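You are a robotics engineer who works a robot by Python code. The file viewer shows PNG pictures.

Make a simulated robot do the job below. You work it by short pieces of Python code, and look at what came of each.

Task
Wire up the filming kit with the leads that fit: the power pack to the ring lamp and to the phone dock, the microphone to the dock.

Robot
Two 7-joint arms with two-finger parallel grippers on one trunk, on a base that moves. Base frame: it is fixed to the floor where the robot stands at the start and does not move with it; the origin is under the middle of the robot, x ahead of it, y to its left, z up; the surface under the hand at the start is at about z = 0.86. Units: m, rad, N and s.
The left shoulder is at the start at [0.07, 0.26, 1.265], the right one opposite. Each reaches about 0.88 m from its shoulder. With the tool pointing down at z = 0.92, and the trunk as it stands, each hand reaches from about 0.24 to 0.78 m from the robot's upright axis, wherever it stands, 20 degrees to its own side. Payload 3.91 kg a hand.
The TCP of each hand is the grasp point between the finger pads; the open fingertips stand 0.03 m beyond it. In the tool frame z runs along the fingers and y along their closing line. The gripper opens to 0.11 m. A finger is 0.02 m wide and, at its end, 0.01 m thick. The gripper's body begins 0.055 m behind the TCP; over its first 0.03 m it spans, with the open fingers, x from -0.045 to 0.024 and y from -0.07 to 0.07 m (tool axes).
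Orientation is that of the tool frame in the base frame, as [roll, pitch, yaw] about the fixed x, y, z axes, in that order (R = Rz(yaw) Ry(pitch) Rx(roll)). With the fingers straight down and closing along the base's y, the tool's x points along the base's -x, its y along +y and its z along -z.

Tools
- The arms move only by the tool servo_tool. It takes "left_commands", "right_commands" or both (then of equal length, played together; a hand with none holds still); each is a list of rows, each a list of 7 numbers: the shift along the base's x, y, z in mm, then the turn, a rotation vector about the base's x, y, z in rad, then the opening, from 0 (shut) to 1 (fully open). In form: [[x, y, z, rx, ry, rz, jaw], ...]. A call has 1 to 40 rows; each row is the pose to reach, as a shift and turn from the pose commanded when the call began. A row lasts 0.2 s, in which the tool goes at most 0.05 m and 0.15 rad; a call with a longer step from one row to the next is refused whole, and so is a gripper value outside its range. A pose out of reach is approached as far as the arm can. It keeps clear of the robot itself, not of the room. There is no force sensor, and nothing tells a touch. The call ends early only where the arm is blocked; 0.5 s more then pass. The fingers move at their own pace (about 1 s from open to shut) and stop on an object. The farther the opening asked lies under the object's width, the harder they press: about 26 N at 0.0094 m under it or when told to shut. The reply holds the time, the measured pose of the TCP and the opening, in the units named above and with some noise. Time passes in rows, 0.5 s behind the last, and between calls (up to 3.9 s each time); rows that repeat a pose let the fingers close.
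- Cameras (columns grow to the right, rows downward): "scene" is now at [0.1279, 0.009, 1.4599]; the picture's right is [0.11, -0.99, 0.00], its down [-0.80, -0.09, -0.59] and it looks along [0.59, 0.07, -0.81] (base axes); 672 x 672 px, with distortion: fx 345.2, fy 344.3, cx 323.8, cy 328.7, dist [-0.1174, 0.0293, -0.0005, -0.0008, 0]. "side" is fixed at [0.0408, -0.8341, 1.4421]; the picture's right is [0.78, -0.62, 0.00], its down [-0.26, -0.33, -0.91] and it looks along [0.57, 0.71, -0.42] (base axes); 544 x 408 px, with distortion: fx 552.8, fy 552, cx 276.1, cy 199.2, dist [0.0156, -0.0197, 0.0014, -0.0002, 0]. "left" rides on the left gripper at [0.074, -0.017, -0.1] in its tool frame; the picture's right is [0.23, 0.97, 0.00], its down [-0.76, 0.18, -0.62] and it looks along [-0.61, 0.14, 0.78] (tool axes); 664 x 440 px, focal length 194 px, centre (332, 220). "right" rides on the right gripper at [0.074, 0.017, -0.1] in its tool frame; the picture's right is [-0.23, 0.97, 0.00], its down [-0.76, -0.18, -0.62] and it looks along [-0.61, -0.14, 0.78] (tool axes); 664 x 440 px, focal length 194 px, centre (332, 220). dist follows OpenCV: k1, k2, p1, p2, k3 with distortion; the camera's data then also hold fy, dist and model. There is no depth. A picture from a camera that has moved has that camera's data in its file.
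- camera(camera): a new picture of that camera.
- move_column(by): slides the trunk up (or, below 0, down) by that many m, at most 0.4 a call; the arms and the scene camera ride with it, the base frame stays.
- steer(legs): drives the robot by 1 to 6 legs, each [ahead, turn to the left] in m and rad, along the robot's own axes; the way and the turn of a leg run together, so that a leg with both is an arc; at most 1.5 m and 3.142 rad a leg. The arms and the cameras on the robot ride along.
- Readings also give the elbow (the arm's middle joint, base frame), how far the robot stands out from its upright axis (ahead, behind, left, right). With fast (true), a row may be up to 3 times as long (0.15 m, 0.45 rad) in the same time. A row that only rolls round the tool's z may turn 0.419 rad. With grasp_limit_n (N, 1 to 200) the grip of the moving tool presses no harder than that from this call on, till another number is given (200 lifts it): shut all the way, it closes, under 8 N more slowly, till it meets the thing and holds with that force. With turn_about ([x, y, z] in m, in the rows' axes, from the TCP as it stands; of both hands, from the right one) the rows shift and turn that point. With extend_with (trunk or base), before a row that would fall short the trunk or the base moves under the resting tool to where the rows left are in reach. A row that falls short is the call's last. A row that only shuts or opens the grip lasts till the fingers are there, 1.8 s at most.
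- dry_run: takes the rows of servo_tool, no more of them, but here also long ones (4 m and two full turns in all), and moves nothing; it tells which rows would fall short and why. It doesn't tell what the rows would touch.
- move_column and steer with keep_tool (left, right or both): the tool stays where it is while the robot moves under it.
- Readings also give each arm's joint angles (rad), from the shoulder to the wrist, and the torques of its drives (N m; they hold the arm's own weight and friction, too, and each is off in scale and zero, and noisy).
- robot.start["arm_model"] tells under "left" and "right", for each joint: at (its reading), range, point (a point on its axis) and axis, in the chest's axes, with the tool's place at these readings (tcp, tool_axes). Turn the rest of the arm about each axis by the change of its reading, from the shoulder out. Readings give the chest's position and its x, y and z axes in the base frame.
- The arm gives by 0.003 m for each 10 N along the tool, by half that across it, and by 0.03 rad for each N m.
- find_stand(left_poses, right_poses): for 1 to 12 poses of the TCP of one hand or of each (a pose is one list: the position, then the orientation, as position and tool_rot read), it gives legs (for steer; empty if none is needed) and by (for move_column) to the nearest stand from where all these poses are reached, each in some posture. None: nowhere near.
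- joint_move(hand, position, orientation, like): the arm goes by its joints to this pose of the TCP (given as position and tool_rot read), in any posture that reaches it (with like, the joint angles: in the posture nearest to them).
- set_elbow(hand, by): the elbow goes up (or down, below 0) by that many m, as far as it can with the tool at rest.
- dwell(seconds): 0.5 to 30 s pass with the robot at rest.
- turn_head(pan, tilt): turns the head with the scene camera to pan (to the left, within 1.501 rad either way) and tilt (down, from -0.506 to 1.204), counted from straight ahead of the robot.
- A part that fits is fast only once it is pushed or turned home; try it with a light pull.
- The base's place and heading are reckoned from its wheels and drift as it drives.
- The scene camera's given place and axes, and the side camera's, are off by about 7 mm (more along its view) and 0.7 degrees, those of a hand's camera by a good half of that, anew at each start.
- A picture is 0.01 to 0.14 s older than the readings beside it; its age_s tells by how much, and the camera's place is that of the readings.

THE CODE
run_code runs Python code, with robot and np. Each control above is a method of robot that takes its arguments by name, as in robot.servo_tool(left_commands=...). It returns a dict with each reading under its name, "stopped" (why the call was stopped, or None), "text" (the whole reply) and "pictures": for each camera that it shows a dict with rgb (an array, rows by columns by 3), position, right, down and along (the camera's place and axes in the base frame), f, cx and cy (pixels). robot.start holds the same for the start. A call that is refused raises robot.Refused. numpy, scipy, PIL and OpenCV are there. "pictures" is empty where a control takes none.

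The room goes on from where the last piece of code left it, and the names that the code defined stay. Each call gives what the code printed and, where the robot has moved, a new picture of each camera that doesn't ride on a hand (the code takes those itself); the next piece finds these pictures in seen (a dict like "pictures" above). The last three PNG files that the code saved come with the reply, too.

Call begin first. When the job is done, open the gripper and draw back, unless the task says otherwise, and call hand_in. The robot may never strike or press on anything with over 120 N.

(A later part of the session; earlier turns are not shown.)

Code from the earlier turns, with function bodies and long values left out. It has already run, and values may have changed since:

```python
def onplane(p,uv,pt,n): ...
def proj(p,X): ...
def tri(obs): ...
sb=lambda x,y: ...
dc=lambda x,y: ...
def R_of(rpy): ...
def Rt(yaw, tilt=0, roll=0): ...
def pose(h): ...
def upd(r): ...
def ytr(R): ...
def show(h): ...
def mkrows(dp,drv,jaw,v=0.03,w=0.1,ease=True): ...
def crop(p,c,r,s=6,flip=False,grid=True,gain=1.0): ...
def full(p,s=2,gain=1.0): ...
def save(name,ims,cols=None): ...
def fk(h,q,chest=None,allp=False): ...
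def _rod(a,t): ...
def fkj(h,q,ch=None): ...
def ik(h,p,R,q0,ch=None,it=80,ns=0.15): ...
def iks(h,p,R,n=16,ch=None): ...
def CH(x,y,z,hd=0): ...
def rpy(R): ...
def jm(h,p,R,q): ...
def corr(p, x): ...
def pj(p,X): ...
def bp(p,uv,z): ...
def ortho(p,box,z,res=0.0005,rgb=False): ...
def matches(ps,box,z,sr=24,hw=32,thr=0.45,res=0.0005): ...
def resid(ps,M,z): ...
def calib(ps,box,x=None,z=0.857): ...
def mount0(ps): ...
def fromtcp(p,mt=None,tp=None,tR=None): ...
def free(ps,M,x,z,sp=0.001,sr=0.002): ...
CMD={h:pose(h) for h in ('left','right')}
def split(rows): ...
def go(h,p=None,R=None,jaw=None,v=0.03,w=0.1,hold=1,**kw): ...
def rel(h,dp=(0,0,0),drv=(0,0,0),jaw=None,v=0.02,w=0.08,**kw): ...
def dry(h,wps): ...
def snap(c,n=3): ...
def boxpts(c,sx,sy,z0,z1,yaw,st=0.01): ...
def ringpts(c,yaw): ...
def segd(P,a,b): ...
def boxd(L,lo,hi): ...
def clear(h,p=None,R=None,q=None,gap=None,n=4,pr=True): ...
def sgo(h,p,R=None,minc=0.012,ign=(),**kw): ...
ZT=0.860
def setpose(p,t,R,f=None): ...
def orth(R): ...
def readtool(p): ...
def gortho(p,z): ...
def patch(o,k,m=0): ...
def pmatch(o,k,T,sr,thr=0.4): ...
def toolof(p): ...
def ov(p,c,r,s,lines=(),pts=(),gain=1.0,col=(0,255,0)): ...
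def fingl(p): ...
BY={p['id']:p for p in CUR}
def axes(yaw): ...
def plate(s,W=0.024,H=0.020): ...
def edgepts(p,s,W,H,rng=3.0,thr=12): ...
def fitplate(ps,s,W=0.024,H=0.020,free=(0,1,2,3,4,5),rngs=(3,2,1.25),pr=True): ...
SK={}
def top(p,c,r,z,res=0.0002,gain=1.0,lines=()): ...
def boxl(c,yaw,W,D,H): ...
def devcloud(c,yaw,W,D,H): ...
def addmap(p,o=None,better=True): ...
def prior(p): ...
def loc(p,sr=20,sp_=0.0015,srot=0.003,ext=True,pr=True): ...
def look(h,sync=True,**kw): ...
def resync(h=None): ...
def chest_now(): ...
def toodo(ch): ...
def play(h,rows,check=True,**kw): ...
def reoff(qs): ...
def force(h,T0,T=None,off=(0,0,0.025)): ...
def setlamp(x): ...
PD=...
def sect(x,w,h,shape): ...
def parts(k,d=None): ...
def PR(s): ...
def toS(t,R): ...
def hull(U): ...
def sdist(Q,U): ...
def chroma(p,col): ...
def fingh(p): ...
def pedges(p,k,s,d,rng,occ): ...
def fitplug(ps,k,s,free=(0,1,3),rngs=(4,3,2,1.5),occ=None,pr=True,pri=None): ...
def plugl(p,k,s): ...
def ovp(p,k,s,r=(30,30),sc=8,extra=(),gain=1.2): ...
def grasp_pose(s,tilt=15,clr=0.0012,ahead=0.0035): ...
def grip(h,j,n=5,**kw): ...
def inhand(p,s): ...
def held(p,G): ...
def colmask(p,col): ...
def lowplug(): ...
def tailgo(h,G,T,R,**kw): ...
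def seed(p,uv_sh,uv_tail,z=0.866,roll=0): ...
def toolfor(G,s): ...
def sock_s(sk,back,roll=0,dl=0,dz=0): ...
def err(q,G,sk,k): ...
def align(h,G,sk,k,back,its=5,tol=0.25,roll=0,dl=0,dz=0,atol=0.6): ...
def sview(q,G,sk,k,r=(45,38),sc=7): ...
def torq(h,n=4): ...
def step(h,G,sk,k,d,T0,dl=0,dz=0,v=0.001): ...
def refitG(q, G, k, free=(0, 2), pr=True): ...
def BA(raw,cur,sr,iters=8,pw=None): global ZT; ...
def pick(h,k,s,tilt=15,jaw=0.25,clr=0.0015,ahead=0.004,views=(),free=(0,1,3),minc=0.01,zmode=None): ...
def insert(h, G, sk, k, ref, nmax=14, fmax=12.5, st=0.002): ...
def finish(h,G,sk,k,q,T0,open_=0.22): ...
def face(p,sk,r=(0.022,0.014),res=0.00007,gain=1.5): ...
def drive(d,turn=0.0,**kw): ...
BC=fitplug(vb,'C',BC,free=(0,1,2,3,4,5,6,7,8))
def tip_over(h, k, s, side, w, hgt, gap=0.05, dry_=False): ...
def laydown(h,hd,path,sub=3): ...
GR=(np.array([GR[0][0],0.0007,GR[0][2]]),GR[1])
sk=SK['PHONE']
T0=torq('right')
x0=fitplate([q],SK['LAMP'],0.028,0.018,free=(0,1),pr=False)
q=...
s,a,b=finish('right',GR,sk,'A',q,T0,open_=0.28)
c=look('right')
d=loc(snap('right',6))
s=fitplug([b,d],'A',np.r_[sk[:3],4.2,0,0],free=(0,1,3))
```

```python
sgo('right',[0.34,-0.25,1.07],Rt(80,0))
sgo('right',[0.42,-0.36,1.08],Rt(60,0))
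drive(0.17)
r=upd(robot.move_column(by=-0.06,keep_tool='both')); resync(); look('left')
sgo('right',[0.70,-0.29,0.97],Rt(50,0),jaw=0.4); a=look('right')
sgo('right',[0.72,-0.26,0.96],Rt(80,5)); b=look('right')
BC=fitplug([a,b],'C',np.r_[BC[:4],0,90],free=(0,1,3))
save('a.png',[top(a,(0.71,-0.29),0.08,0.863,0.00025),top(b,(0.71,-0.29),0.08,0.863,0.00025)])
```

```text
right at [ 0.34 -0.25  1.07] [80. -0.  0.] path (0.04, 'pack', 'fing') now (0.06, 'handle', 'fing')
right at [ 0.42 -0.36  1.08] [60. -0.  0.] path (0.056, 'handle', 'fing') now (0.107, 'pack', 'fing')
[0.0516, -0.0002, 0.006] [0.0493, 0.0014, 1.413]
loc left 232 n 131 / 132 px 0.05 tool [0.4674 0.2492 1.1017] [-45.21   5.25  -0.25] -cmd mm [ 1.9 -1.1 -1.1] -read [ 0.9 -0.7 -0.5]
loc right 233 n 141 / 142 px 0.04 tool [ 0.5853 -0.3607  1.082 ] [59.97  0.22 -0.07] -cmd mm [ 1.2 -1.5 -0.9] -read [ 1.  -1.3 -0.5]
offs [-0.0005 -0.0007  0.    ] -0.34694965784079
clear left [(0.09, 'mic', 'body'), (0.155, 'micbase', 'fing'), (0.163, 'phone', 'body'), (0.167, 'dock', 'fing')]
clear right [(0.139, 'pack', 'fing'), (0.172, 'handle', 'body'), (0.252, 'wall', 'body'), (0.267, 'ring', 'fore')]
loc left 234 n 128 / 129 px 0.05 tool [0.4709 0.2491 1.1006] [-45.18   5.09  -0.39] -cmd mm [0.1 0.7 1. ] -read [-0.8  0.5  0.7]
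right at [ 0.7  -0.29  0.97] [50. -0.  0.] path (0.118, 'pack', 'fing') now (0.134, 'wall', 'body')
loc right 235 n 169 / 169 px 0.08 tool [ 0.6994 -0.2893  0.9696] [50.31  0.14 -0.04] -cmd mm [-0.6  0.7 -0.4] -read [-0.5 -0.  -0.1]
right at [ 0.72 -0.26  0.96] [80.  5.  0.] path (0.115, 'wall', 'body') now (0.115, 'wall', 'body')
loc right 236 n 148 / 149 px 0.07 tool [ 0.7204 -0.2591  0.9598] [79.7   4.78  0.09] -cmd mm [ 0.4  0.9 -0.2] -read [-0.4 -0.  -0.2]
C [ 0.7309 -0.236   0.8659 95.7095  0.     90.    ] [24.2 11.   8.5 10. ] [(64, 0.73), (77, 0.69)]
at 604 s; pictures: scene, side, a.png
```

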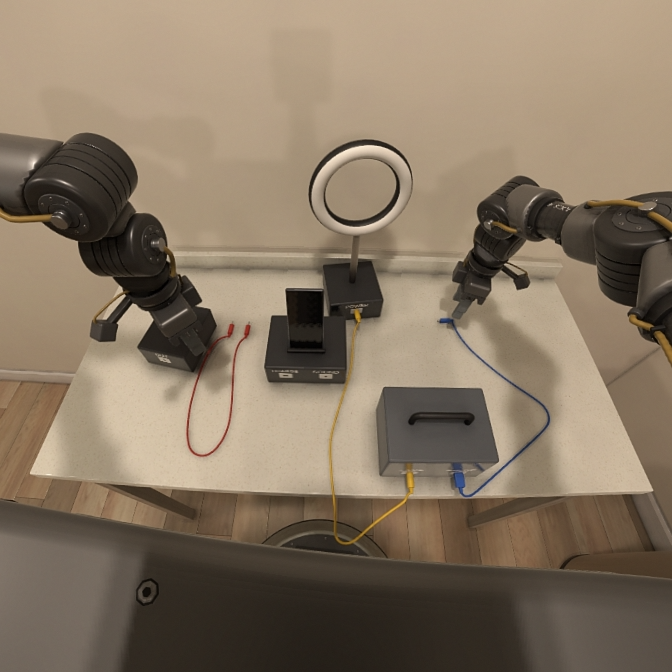

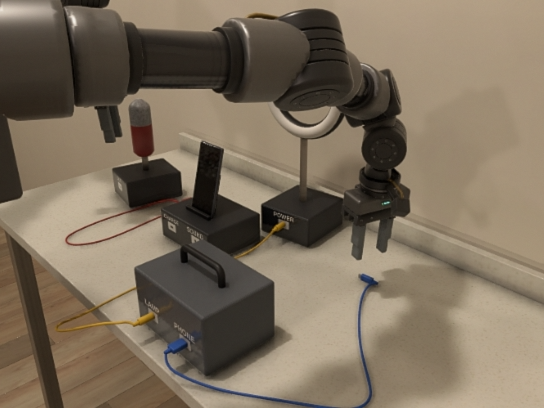

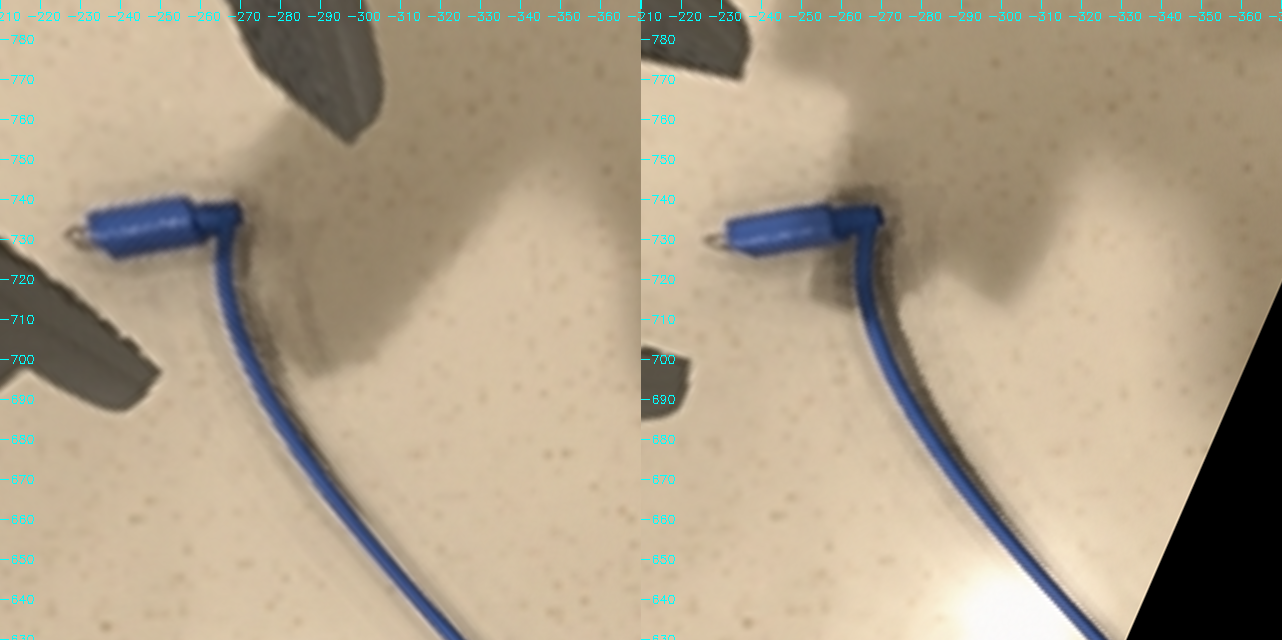

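```python
Pg=np.array([0.694,-0.2752,ZT+0.0305]);R=Rt(25,0)
sgo('right',Pg+[0,0,0.03],R,jaw=0.15); look('right')
go('right',Pg+[0,0,0.005],R,v=0.008); look('right')
go('right',Pg,R,v=0.003); a=look('right',sync=False)
grip('right',0.006)
rel('right',[0,0.0,0.03],v=0.005)
rel('right',[-0.003,0.0,0.045],v=0.007); d=look('right'); s1=snap('side'); s2=snap('scene')
save('a.png',[crop(a,(335,200),(50,45),5,gain=1.3),crop(d,(335,200),(50,45),5,gain=1.3),crop(s1,(365,265),(35,32),7),crop(s2,(455,315),(35,32),7)],2)
```

```text
right at [ 0.694  -0.2752  0.92  ] [25. -0.  0.] path (0.105, 'pack', 'cam') now (0.105, 'pack', 'cam')
loc right 237 n 182 / 183 px 0.09 tool [ 0.6936 -0.2759  0.9201] [24.98 -0.09 -0.03] -cmd mm [-0.4 -0.7  0.1] -read [ 0.5 -0.1 -1.1]
loc right 238 n 151 / 151 px 0.08 tool [ 0.6943 -0.275   0.8949] [25.06 -0.07  0.02] -cmd mm [ 0.3  0.2 -0.1] -read [ 0.4 -0.6 -0. ]
loc right 239 n 143 / 143 px 0.08 tool [ 0.6939 -0.2751  0.8902] [25.06 -0.04  0.01] -cmd mm [-0.1  0.1  0.1] -read [-0.1 -0.5  0. ]
right gap 0.003
loc right 240 n 236 / 236 px 0.07 tool [ 0.6909 -0.2757  0.9652] [25.09 -0.07 -0.  ] -cmd mm [-0.1 -0.5  0.1] -read [ 0.1 -0.7  0.3]
at 616 s; pictures: scene, side, a.png
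```

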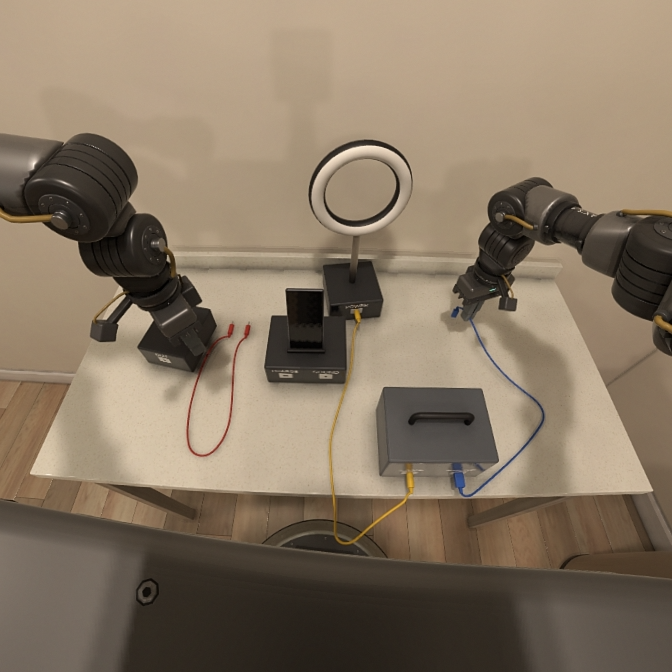

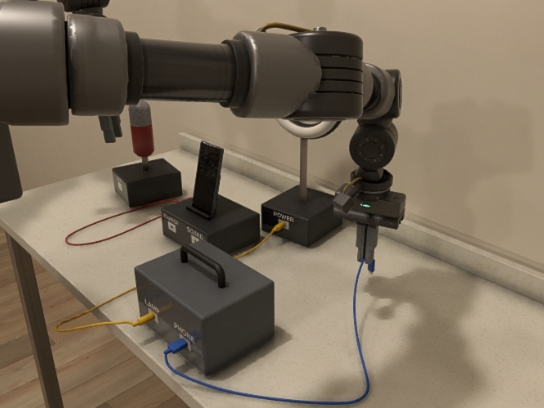

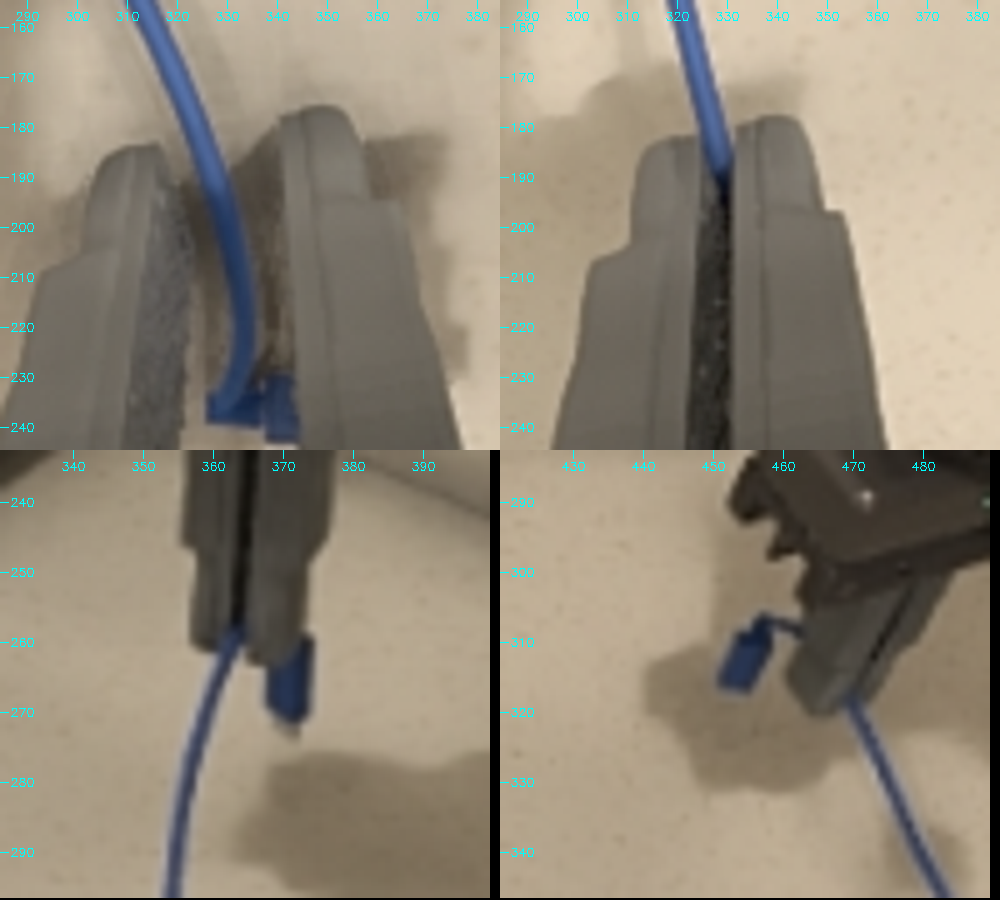

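```python
laydown('right',187,[(0,-18),(10,-27),(22,-34),(33,-43),(43,-55),(49,-70)])
grip('right',0.12,4); rel('right',[0,0,0.05],v=0.012); a=look('right')
sgo('right',[0.69,-0.265,0.945],Rt(10,10),jaw=0.4); b=look('right')
sgo('right',[0.735,-0.25,0.93],Rt(10,10)); c=look('right')
save('a.png',[top(b,(0.70,-0.265),0.05,0.864,0.00017),top(c,(0.70,-0.265),0.05,0.864,0.00017)])
```

```text
right gap 0.0132
loc right 243 n 225 / 225 px 0.06 tool [ 0.6423 -0.2817  0.9454] [25.07  0.39 -0.14] -cmd mm [ 0.  -0.   0.2] -read [ 0.3 -0.6  0.5]
right at [ 0.69  -0.265  0.945] [10. 10.  0.] path (0.082, 'pack', 'cam') now (0.087, 'pack', 'cam')
loc right 244 n 175 / 176 px 0.07 tool [ 0.6899 -0.2645  0.9453] [10.25  9.58 -0.22] -cmd mm [-0.1  0.5  0.3] -read [ 0.3  0.3 -0.2]
right at [ 0.735 -0.25   0.93 ] [10. 10.  0.] path (0.103, 'pack', 'cam') now (0.104, 'lamp', 'body')
loc right 245 n 159 / 159 px 0.11 tool [ 0.7339 -0.2513  0.9302] [ 9.77 10.1   0.3 ] -cmd mm [-1.1 -1.3  0.2] -read [-0.7 -0.2 -0.1]
at 628 s; pictures: scene, side, a.png
```

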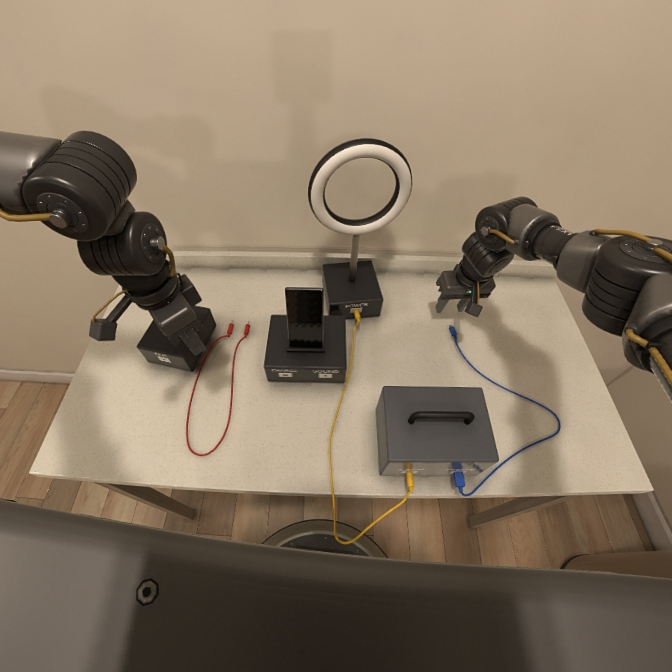

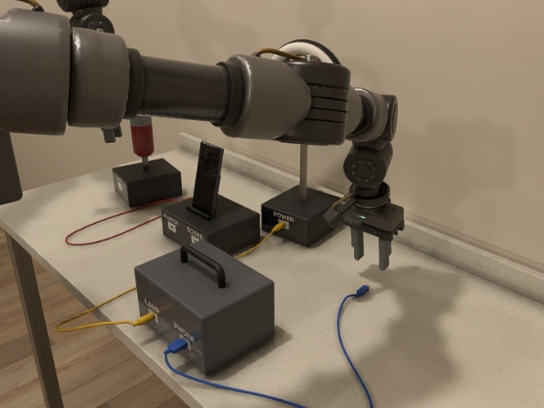

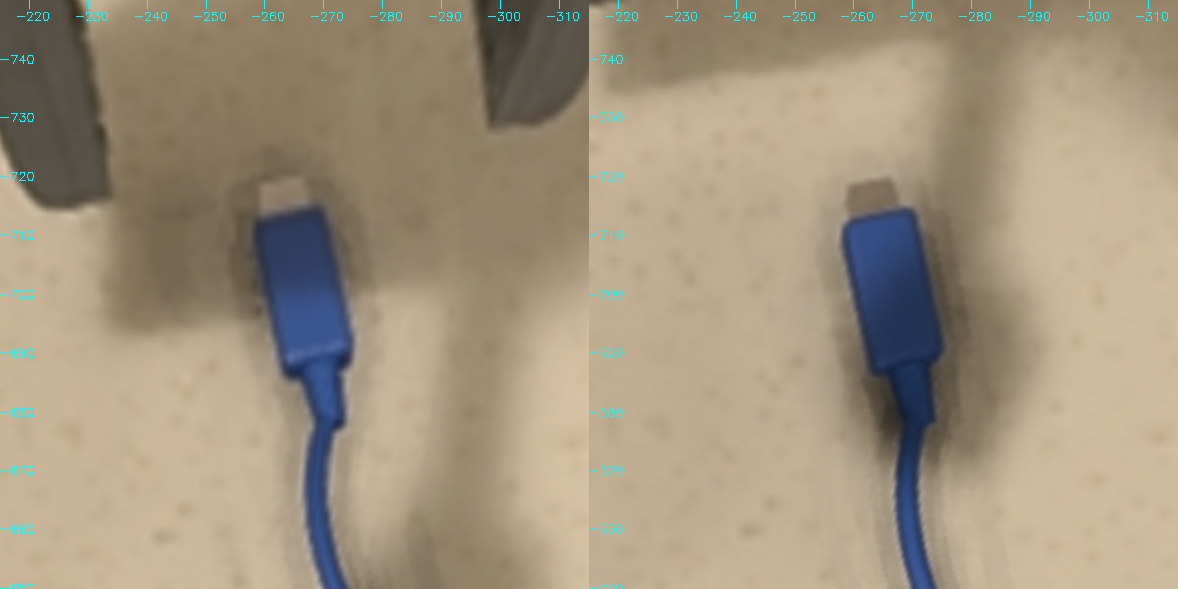

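```python
sgo('right',[0.70,-0.25,0.94],Rt(60,15),jaw=0.8)
sgo('right',[0.692,-0.275,0.905],Rt(100,35),jaw=0.8); d=loc(snap('right',6)); CMD['right']=d['T']
PD['C']['d']=[0.0242,0.012,0.008,0.010]
C1=fitplug([b,c,d],'C',[0.7125,-0.264,0.864,11.5,0,0],free=(0,1,2,3,4,6,7,8))
x2=fitplug([b,c,d],'C',[0.7125,-0.264,0.864,11.5,0,0],free=(0,1,2,3))
print(d['position'])
save('a.png',[ovp(z,'C',C1,(38,28),8) for z in(c,d)]+[crop(z,pj(z,PR(C1)@[-0.012,0,0]+C1[:3])[0][0],(38,28),8,gain=1.3) for z in(c,d)],2)
```

```text
right at [ 0.7  -0.25  0.94] [60. 15.  0.] path (0.099, 'lamp', 'fing') now (0.124, 'pack', 'body')
right at [ 0.692 -0.275  0.905] [100.  35.   0.] path (0.122, 'pack', 'body') now (0.126, 'pack', 'body')
loc right 246 n 63 / 67 px 0.11 tool [ 0.6939 -0.2733  0.9044] [100.14  35.08  -0.01] -cmd mm [ 1.9  1.7 -0.6] -read [ 0.6 -0.4 -0.2]
C [ 0.7122 -0.2641  0.8639 12.121   0.285   0.    ] [24.5 11.4  6.3 10. ] [(91, 0.23), (137, 0.15), (118, 0.2)]
C [ 0.7121 -0.2643  0.8637 11.6423  0.      0.    ] [24.2 12.   8.  10. ] [(91, 0.46), (140, 0.35), (123, 0.97)]
[ 0.6963 -0.393   0.9446]
at 634 s; pictures: scene, side, a.png
```

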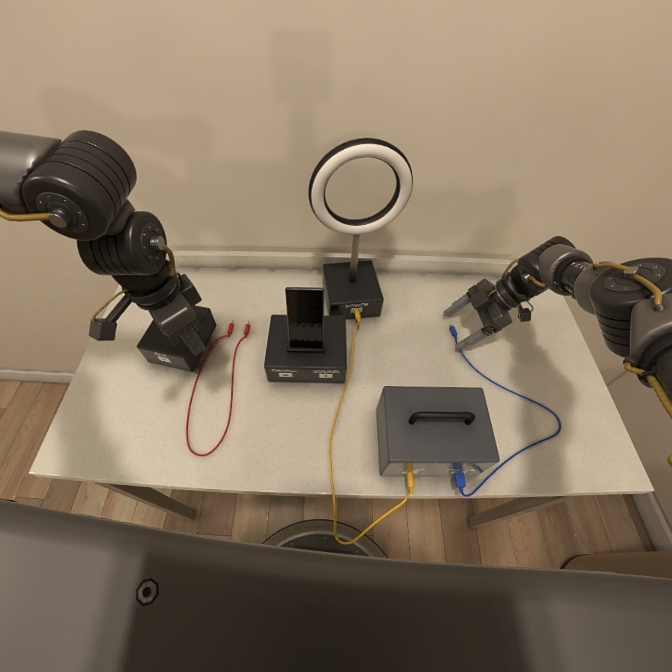

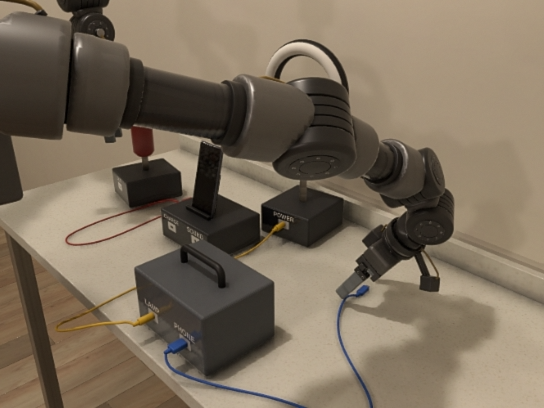

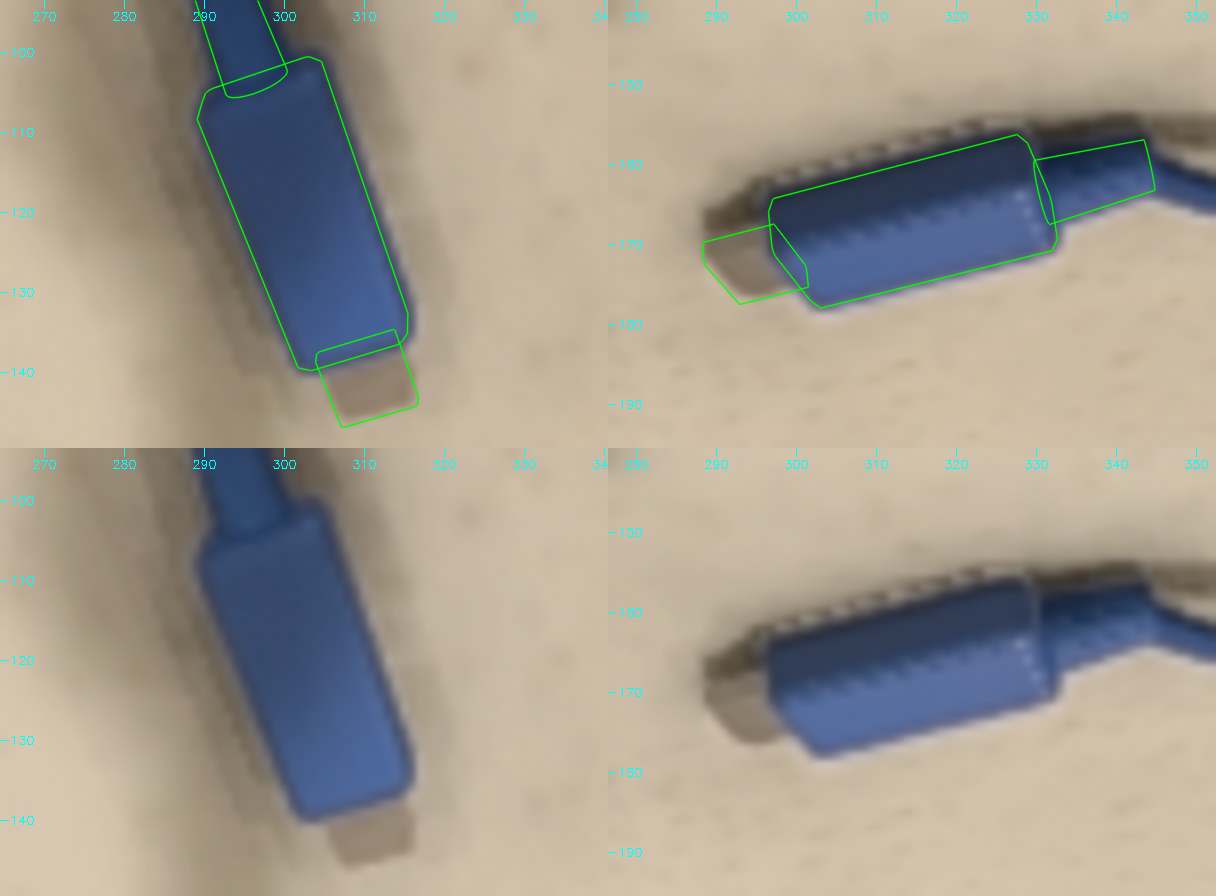

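```python
PD['C']['d']=[0.0245,0.0115,0.0066,0.010];PD['C']['pin']=(0.0065,0.0083,0.0025)
C1=np.r_[C1[:2],0.8637,C1[3],0,0]
sgo('right',[0.69,-0.265,0.945],Rt(60,20),jaw=0.25)
GR,s2,ims=pick('right','C',C1,10,jaw=0.25,clr=0.001,ahead=0.0038,views=[b,c]); show('right')
sgo('right',CMD['right'][0]+[0,0,0.05],v=0.01); a=look('right'); refitG(a,GR,'C',(0,1))
ims.append(ovp(a,'C',held(a,GR),(40,35),6));save('a.png',ims)
sgo('right',[0.57,-0.35,1.10],Rt(20,10),v=0.015)
r=upd(robot.move_column(by=0.05,keep_tool='both')); resync()
drive(-0.17)
sgo('left',[0.30,0.46,1.13],Rt(-30,5))
```

```text
right at [ 0.69  -0.265  0.945] [60. 20.  0.] path (0.112, 'pack', 'body') now (0.112, 'pack', 'body')
right at [ 0.6938 -0.2681  0.9318] [12.12 10.    0.  ] path (0.083, 'pack', 'cam') now (0.083, 'pack', 'cam')
loc right 247 n 180 / 181 px 0.08 tool [ 0.6929 -0.2682  0.9312] [11.9   9.93 -0.17] -cmd mm [-0.9 -0.1 -0.6] -read [-0.4 -0.5 -0. ]
C [ 0.7123 -0.2642  0.8637 12.0382  0.      0.    ] [24.5 11.5  6.6 10. ] [(93, 0.32), (89, 0.26), (137, 0.17)]
right at [ 0.6938 -0.2681  0.8998] [12.04 10.    0.  ] path (0.071, 'pack', 'cam') now (0.071, 'pack', 'cam')
loc right 248 n 147 / 150 px 0.08 tool [ 0.6942 -0.2684  0.9   ] [11.89  9.95 -0.15] -cmd mm [ 0.4 -0.3  0.1] -read [ 0.7  0.3 -1.1]
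C [ 0.7124 -0.2637  0.8637 12.8592  0.      0.    ] [24.5 11.5  6.6 10. ] [(94, 0.3), (101, 0.51)]
loc right 249 n 130 / 138 px 0.09 tool [ 0.6937 -0.2688  0.8923] [12.92  9.97  0.34] -cmd mm [-0.3 -0.9  0.4] -read [ 0.1 -0.3  0.9]
right gap 0.0122
loc right 250 n 133 / 141 px 0.09 tool [ 0.6937 -0.2687  0.8919] [12.94  9.95  0.35] -cmd mm [-0.4 -0.8  0.1] -read [ 0.1 -0.2  0.9]
C [ 0.7121 -0.2644  0.8637 10.8768  0.      0.    ] [24.5 11.5  6.6 10. ] [(29, 0.24)]
G [-13.8  -0.2  31. ] plug-tool yaw -2.1
right [ 0.6956 -0.2637  0.8907] ytr [13.29  9.97  0.43] gap 0.0122 q [1.306, 0.426, -1.789, 1.033, -1.004, -0.105, 1.957] elb [0.4664, -0.3888, 1.2501]
right at [ 0.694  -0.2679  0.9418] [12.86 10.    0.  ] path (0.077, 'pack', 'cam') now (0.089, 'pack', 'cam')
loc right 251 n 192 / 195 px 0.08 tool [ 0.6928 -0.2682  0.9419] [12.93  9.96  0.37] -cmd mm [-1.2 -0.3  0.1] -read [-0.6  0.1 -0.4]
  in-hand shift [ 0.36 -0.03  0.  ] [0. 0. 0.] 26 0.46
right at [ 0.57 -0.35  1.1 ] [20. 10.  0.] path (0.09, 'pack', 'cam') now (0.137, 'pack', 'fing')
[-0.1145, -0.0022, 0.007] [-0.1121, 0.0002, 1.3994]
loc left 252 n 102 / 102 px 0.05 tool [0.3031 0.2491 1.0994] [-45.24   5.02  -0.51] -cmd mm [-1.4 -0.2  0.6] -read [-0.2 -0.6  0.2]
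loc right 253 n 59 / 59 px 0.04 tool [ 0.4012 -0.3506  1.0994] [20.13 10.04  0.  ] -cmd mm [-3.1 -1.2  2.9] -read [-2.8 -1.2  1.2]
offs [-0.0019 -0.0015  0.    ] -0.35849517905607403
clear left [(0.215, 'mic', 'body'), (0.243, 'micbase', 'fing'), (0.252, 'dock', 'fing'), (0.274, 'phone', 'body')]
clear right [(0.111, 'handle', 'fing'), (0.117, 'pack', 'fing'), (0.365, 'dock', 'body'), (0.378, 'phone', 'body')]
left at [0.3  0.46 1.13] [-30.   5.   0.] path (0.195, 'mic', 'body') now (0.236, 'mic', 'body')
at 658 s; pictures: scene, side, a.png
```

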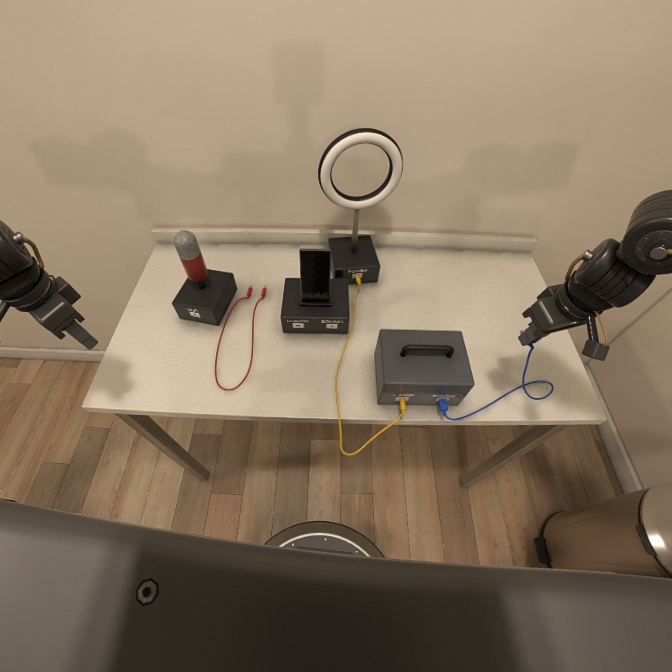

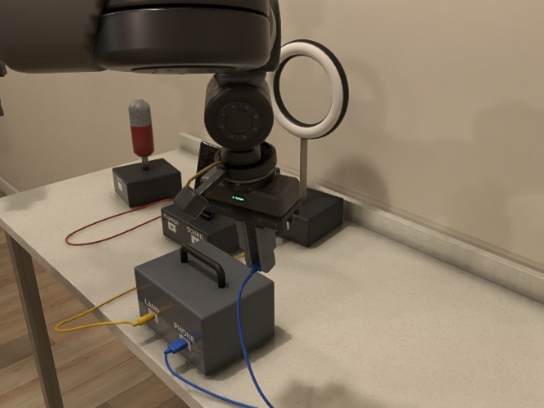

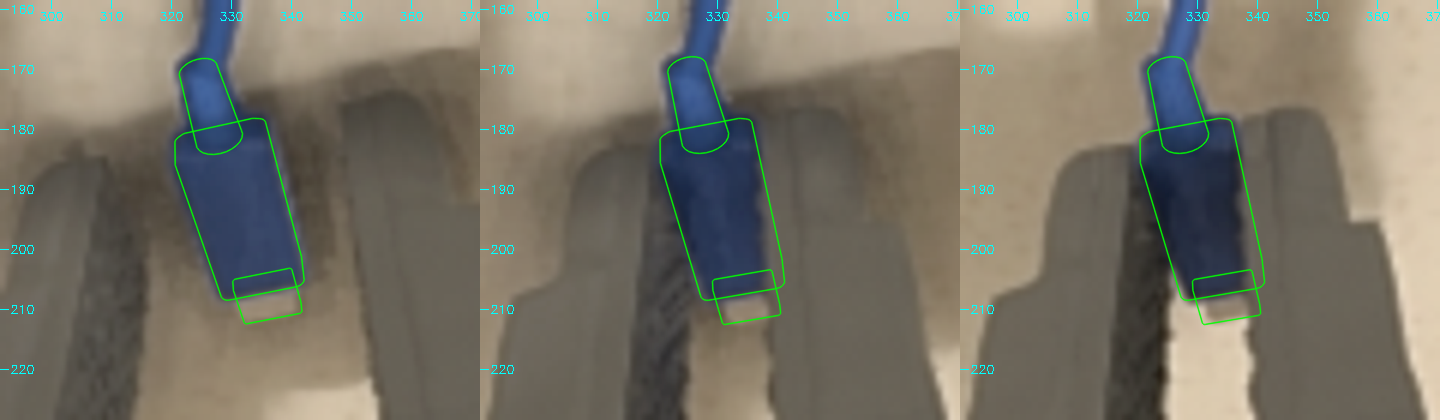

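```python
def squareG(G,y):
    e=G[1][:,0];t=np.arctan2(e[2],-e[0]);x=np.array([-np.cos(t),0,np.sin(t)]);yv=np.array([0,1.,0])
    return np.array([G[0][0],y,G[0][2]]),np.array([x,yv,np.cross(x,yv)]).T
GR=squareG(GR,0.0007);print(GR)
W=[([0.37,-0.36,1.25],Rt(35,15)),([0.31,-0.30,1.36],Rt(50,20)),([0.30,-0.10,1.33],Rt(60,20)),([0.29,0.10,1.20],Rt(55,15)),([0.33,0.18,1.0],Rt(35,10))]
print(dry('right',W))
sgo('right',*W[0],v=0.012)
sgo('right',*W[1],v=0.012); show('right')
```

```text
(array([-0.0138,  0.0007,  0.031 ]), array([[-0.985 ,  0.    , -0.1726],
       [ 0.    ,  1.    ,  0.    ],
       [ 0.1726,  0.    , -0.985 ]]))
right hand would fall short: row 5 (row 5: joint 2 at its end (1 is at the shoulder); short by 0.008 m and 0.017 rad; the last pose is in reach with the trunk moved by -0.2 m; with extend_with the robot looks for a place from which the rows are in reach)
right at [ 0.37 -0.36  1.25] [35. 15.  0.] path (0.124, 'handle', 'fing') now (0.235, 'handle', 'fing')
right at [ 0.31 -0.3   1.36] [50. 20.  0.] path (0.25, 'handle', 'fing') now (0.335, 'handle', 'fing')
right [ 0.3142 -0.2965  1.361 ] ytr [50.39 20.11 -0.03] gap 0.0122 q [2.393, 1.004, -1.836, 2.243, -1.29, 0.476, 2.042] elb [0.1177, -0.5609, 1.5647]
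at 666 s; pictures: scene, side
```

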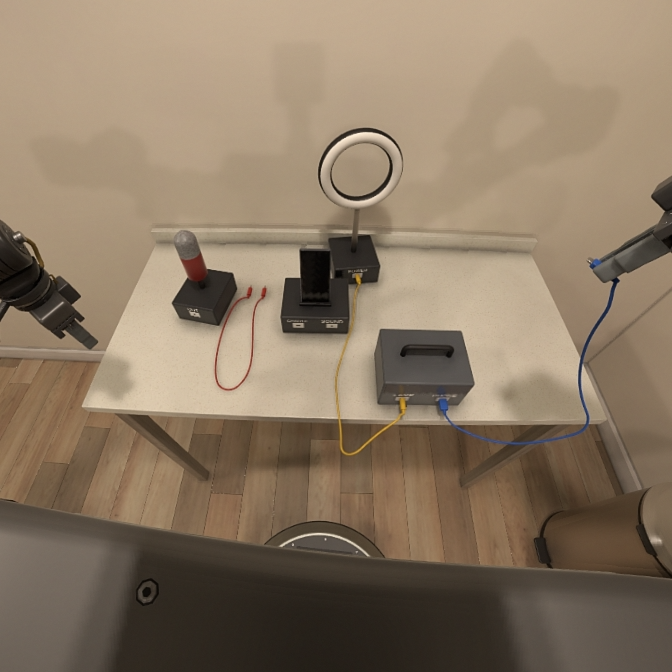

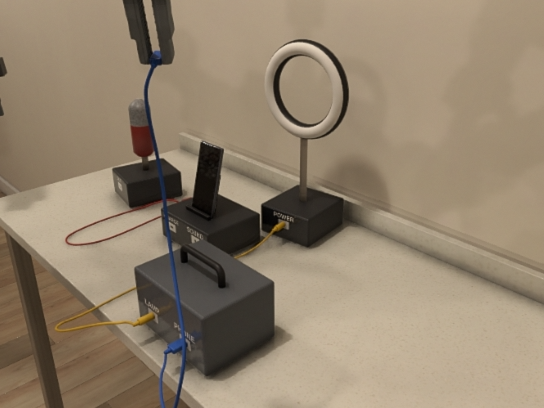

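```python
W=[([0.31,-0.25,1.46],Rt(55,30)),([0.31,-0.10,1.46],Rt(60,30)),([0.31,0.04,1.40],Rt(60,25)),([0.33,0.13,1.28],Rt(55,20)),([0.37,0.15,1.12],Rt(40,12))]
print(dry('right',W))
for w in W[:3]: sgo('right',*w,v=0.012)
show('right')
```

```text
every row is in reach
right at [ 0.31 -0.25  1.46] [55. 30.  0.] path (0.351, 'handle', 'fing') now (0.423, 'handle', 'fing')
right at [ 0.31 -0.1   1.46] [60. 30.  0.] path (0.421, 'handle', 'fing') now (0.421, 'handle', 'fing')
right at [0.31 0.04 1.4 ] [60. 25.  0.] path (0.394, 'handle', 'fing') now (0.394, 'handle', 'fing')
right [0.3111 0.0438 1.3991] ytr [60.11 24.98  0.19] gap 0.0122 q [2.325, 0.18, -1.662, 1.96, -0.977, 0.361, 2.536] elb [0.234, -0.2963, 1.6566]
at 677 s; pictures: scene, side
```

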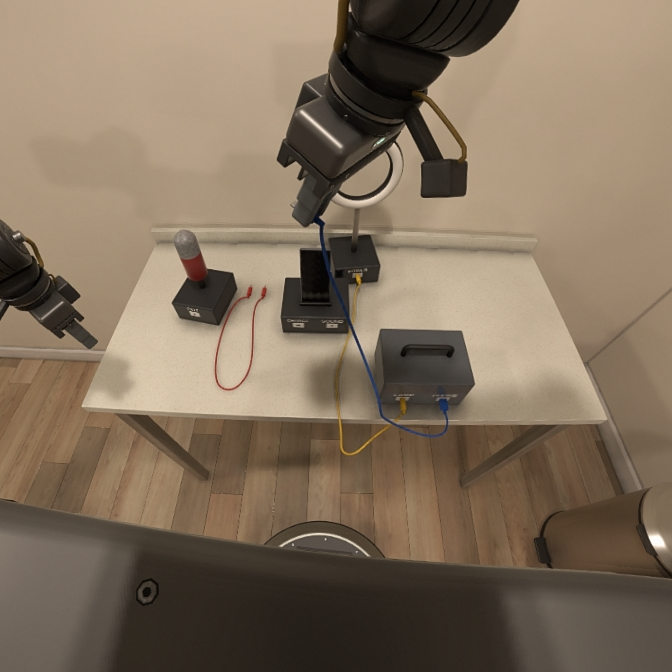

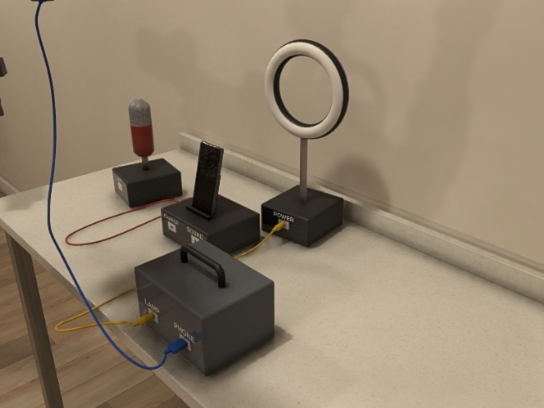

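```python
for w in W[3:]: sgo('right',*w,v=0.012)
look('right')
r=upd(robot.steer(legs=[[0.08,0.0]],keep_tool='right')); print(r['robot x, y, heading']); resync()
qs=[look(h,sr=30,sp_=0.01,srot=0.01) for h in('left','right')];reoff([q for q in qs if q['n']>8]);show('right')
sk=SK['CHARGE'].copy(); sk[3]=np.degrees(np.arctan2(-(SK['CHARGE'][0]-SK['SOUND'][0]),SK['CHARGE'][1]-SK['SOUND'][1]));print(sk)
print(dry('right',[([0.43,0.12,0.99],Rt(20,10)),toolfor(GR,sock_s(sk,0.04,dz=0.01)),toolfor(GR,sock_s(sk,0.01)),toolfor(GR,sock_s(sk,-0.012))]))
```

```text
right at [0.33 0.13 1.28] [55. 20.  0.] path (0.301, 'phone', 'fing') now (0.301, 'phone', 'fing')
right at [0.37 0.15 1.12] [40. 12.  0.] path (0.185, 'phone', 'body') now (0.185, 'phone', 'body')
loc right 254 n 72 / 72 px 0.06 tool [0.37   0.1511 1.1213] [39.89 11.76  0.02] -cmd mm [-0.   1.1  1.3] -read [ 0.  -0.5  1.4]
[-0.0367, -0.0024, 0.005]
loc left 255 n 83 / 83 px 0.04 tool [0.3789 0.4604 1.1307] [-29.92   5.01   0.01] -cmd mm [ 0.9  0.8 -0.1] -read [1.5 0.7 0.3]
loc right 256 n 74 / 74 px 0.05 tool [0.3701 0.1504 1.1219] [39.88 11.82  0.1 ] -cmd mm [-0.5  0.3  2.4] -read [ 0.5 -0.1  1.6]
offs [-0.0017 -0.0003  0.    ] -0.5030957404519824
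right [0.3716 0.1539 1.1195] ytr [40.45 11.86  0.09] gap 0.0122 q [1.773, -0.354, -1.859, 1.607, -1.143, -0.024, 2.845] elb [0.3716, -0.0982, 1.4607]
[0.5205 0.1158 0.8994 4.6004 0.028  0.018 ]
right hand would fall short: row 4 (row 4: the arm would meet the robot's body; short by 0.019 m and 0.0 rad; the last pose is in reach with the trunk moved by -0.05 m; with extend_with the robot looks for a place from which the rows are in reach)
at 688 s; pictures: scene, side
```

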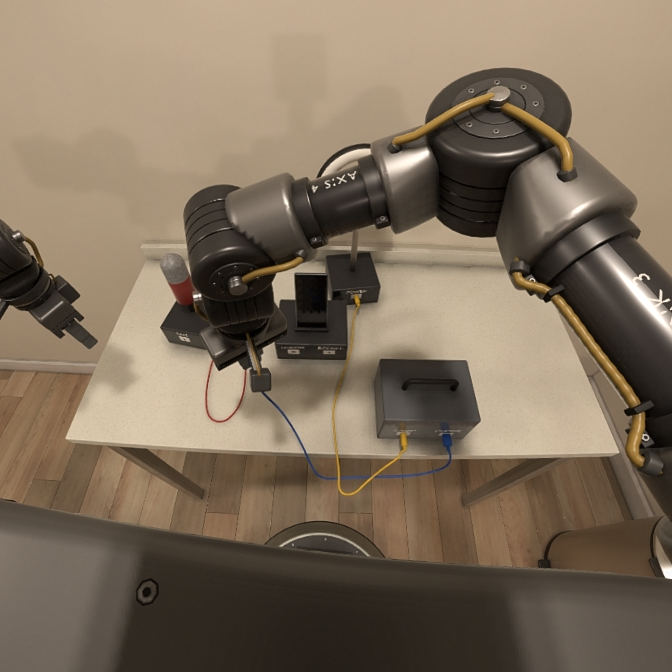

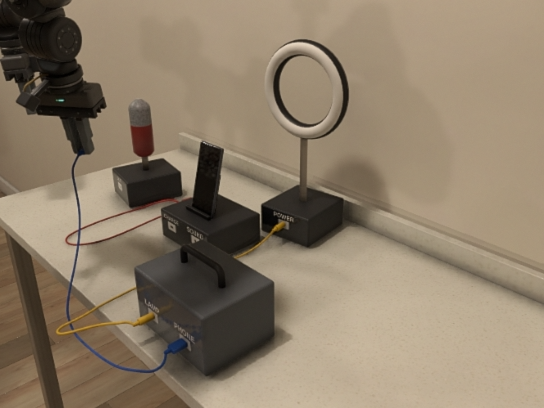

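```python
r=upd(robot.steer(legs=[[0.0,0.23]],keep_tool='right')); print(r['robot x, y, heading']); resync()
qs=[look(h,sr=30,sp_=0.01,srot=0.01) for h in('left','right')];reoff([q for q in qs if q['n']>8]);show('right')
print(dry('right',[([0.43,0.12,0.99],Rt(20,10)),toolfor(GR,sock_s(sk,0.04,dz=0.01)),toolfor(GR,sock_s(sk,0.01)),toolfor(GR,sock_s(sk,-0.015))]))
s1=snap('side');s2=snap('scene')
save('a.png',[crop(s1,(115,320),(80,60),5),crop(s2,proj(s2,[0.27,-0.08,0.86]),(80,60),5)])
```

```text
[-0.0355, 0.0008, 0.231]
loc left 257 n 8 / 8 px 0.02 tool [0.2631 0.5438 1.1309] [-16.82   5.03  -0.27] -cmd mm [-0.2  1.2 -0.4] -read [-0.2  1.2  0.3]
loc right 258 n 93 / 93 px 0.06 tool [0.3704 0.1504 1.1218] [39.97 11.73 -0.09] -cmd mm [-0.3  0.4  1.6] -read [0.2 0.3 1.4]
offs [-0.0011 -0.0011  0.    ] -0.3332262238301683
right [0.3711 0.1536 1.1202] ytr [40.33 11.92 -0.2 ] gap 0.0122 q [1.627, -0.098, -1.682, 1.819, -1.419, -0.182, 3.012] elb [0.439, -0.0863, 1.4131]
every row is in reach
at 691 s; pictures: scene, side, a.png
```

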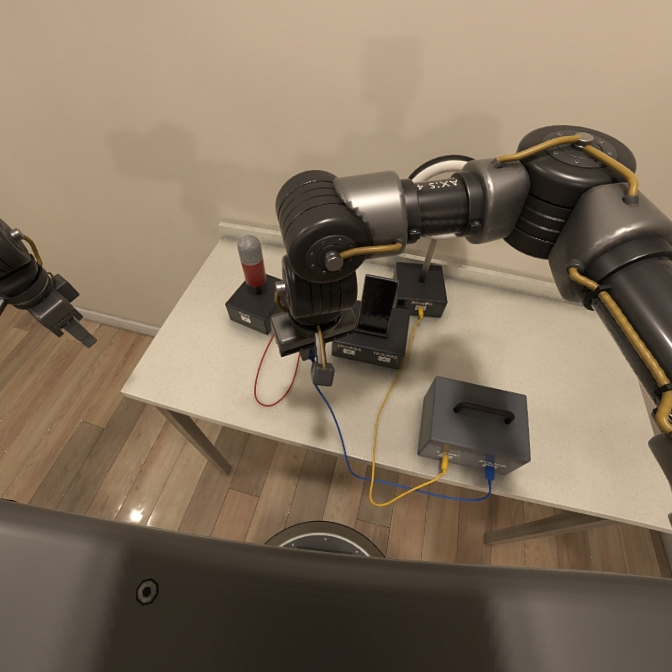

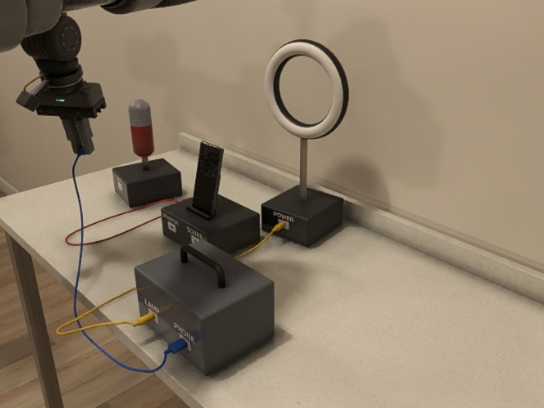

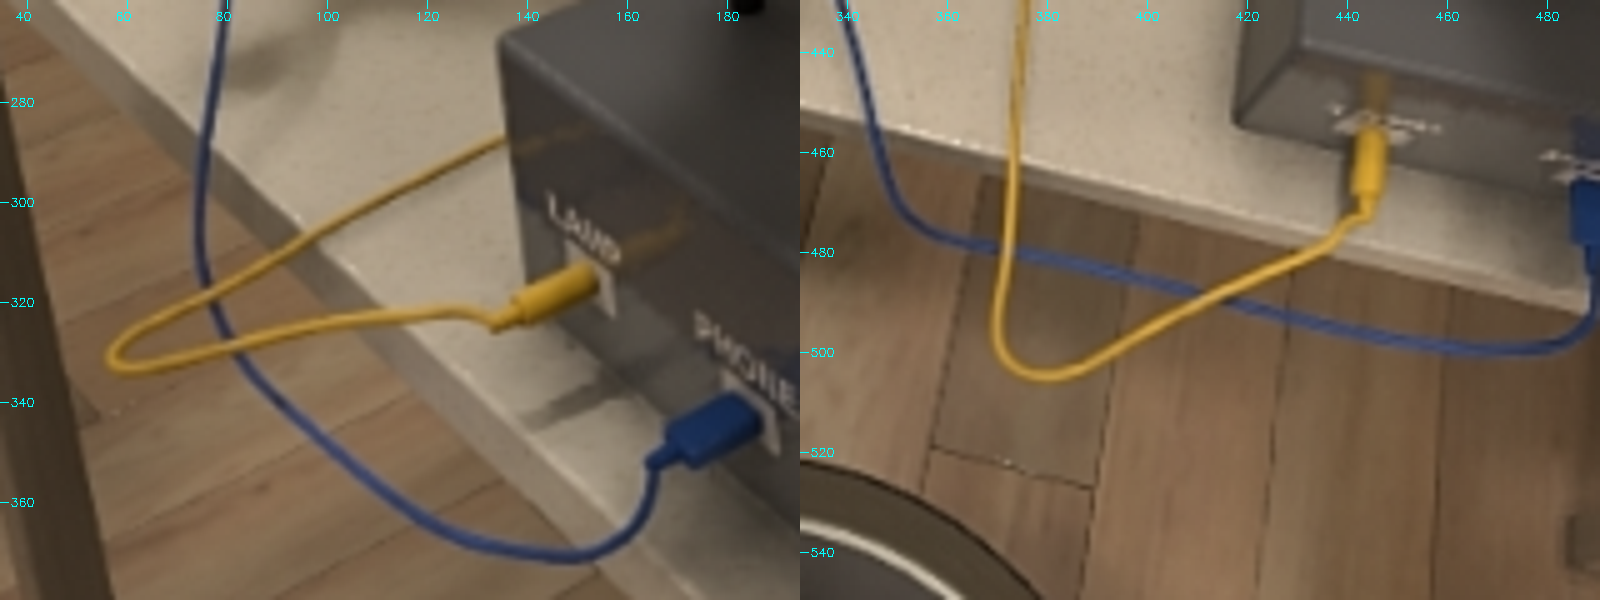

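```python
sgo('right',[0.44,0.13,1.02],Rt(32,10),v=0.012); show('right')
sgo('right',[0.465,0.14,0.95],Rt(15,10),v=0.012); q0=look('right'); show('right')
x=fitplate([q0],sk,0.028,0.018,free=(1,2))
x=fitplate([q0,BY[18],BY[19]],sk,0.028,0.018,free=(0,1,2)); sk[:3]=x[:3]
sgo('right',*toolfor(GR,sock_s(sk,0.022)),v=0.008); show('right')
q=align('right',GR,sk,'C',0.010,its=8,tol=0.3); refitG(q,GR,'C',(0,1))
save('a.png',[ov(q0,pj(q0,sk[:3])[0][0],(45,38),7,[plate(sk,0.028,0.018)],[sk[:3]]),sview(q,GR,sk,'C')])
```

```text
right at [0.44 0.13 1.02] [32. 10.  0.] path (0.084, 'dock', 'fing') now (0.084, 'dock', 'fing')
right [0.4407 0.1331 1.019 ] ytr [32.43 10.31 -0.2 ] gap 0.0122 q [1.513, -0.04, -1.922, 1.553, -1.166, -0.223, 2.824] elb [0.446, -0.1078, 1.3673]
right at [0.465 0.14  0.95 ] [15. 10.  0.] path (0.034, 'dock', 'fing') now (0.034, 'dock', 'fing')
loc right 261 n 98 / 98 px 0.07 tool [0.4644 0.1397 0.9492] [15.13 10.03 -0.28] -cmd mm [-0.6 -0.3 -0.8] -read [-0.7  0.3  0.4]
right [0.4649 0.143  0.9487] ytr [15.36  9.91 -0.15] gap 0.0122 q [1.337, -0.108, -1.899, 1.234, -1.169, -0.291, 2.885] elb [0.4286, -0.0831, 1.2976]
[0.5205 0.1156 3.8017 4.6004 0.028  0.018 ] []
[0.5205 0.1156 0.8994 4.6004 0.028  0.018 ] [(10, 0.06), (61, 0.12), (86, 0.17)]
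right at [0.4797 0.1117 0.9276] [4.6  9.94 0.  ] path (0.025, 'dock', 'fing') now (0.025, 'dock', 'fing')
right [0.4801 0.1157 0.9282] ytr [ 4.86 10.03  0.09] gap 0.0122 q [1.269, -0.049, -1.847, 1.192, -1.185, -0.358, 2.962] elb [0.4277, -0.1063, 1.2744]
 n 80 tip [-15.11   0.06  -0.12] sh [-21.61   0.07  -0.13] ang [-0.14  0.1   0.07]
 n 76 tip [-4.2  -0.33  0.17] sh [-10.7   -0.31   0.16] ang [-0.14  0.1   0.07]
 n 79 tip [-3.01  0.07 -0.04] sh [-9.51  0.09 -0.06] ang [-0.15  0.11  0.06]
  in-hand shift [0.06 0.12 0.  ] [0. 0. 0.] 20 0.3
at 701 s; pictures: scene, side, a.png
```

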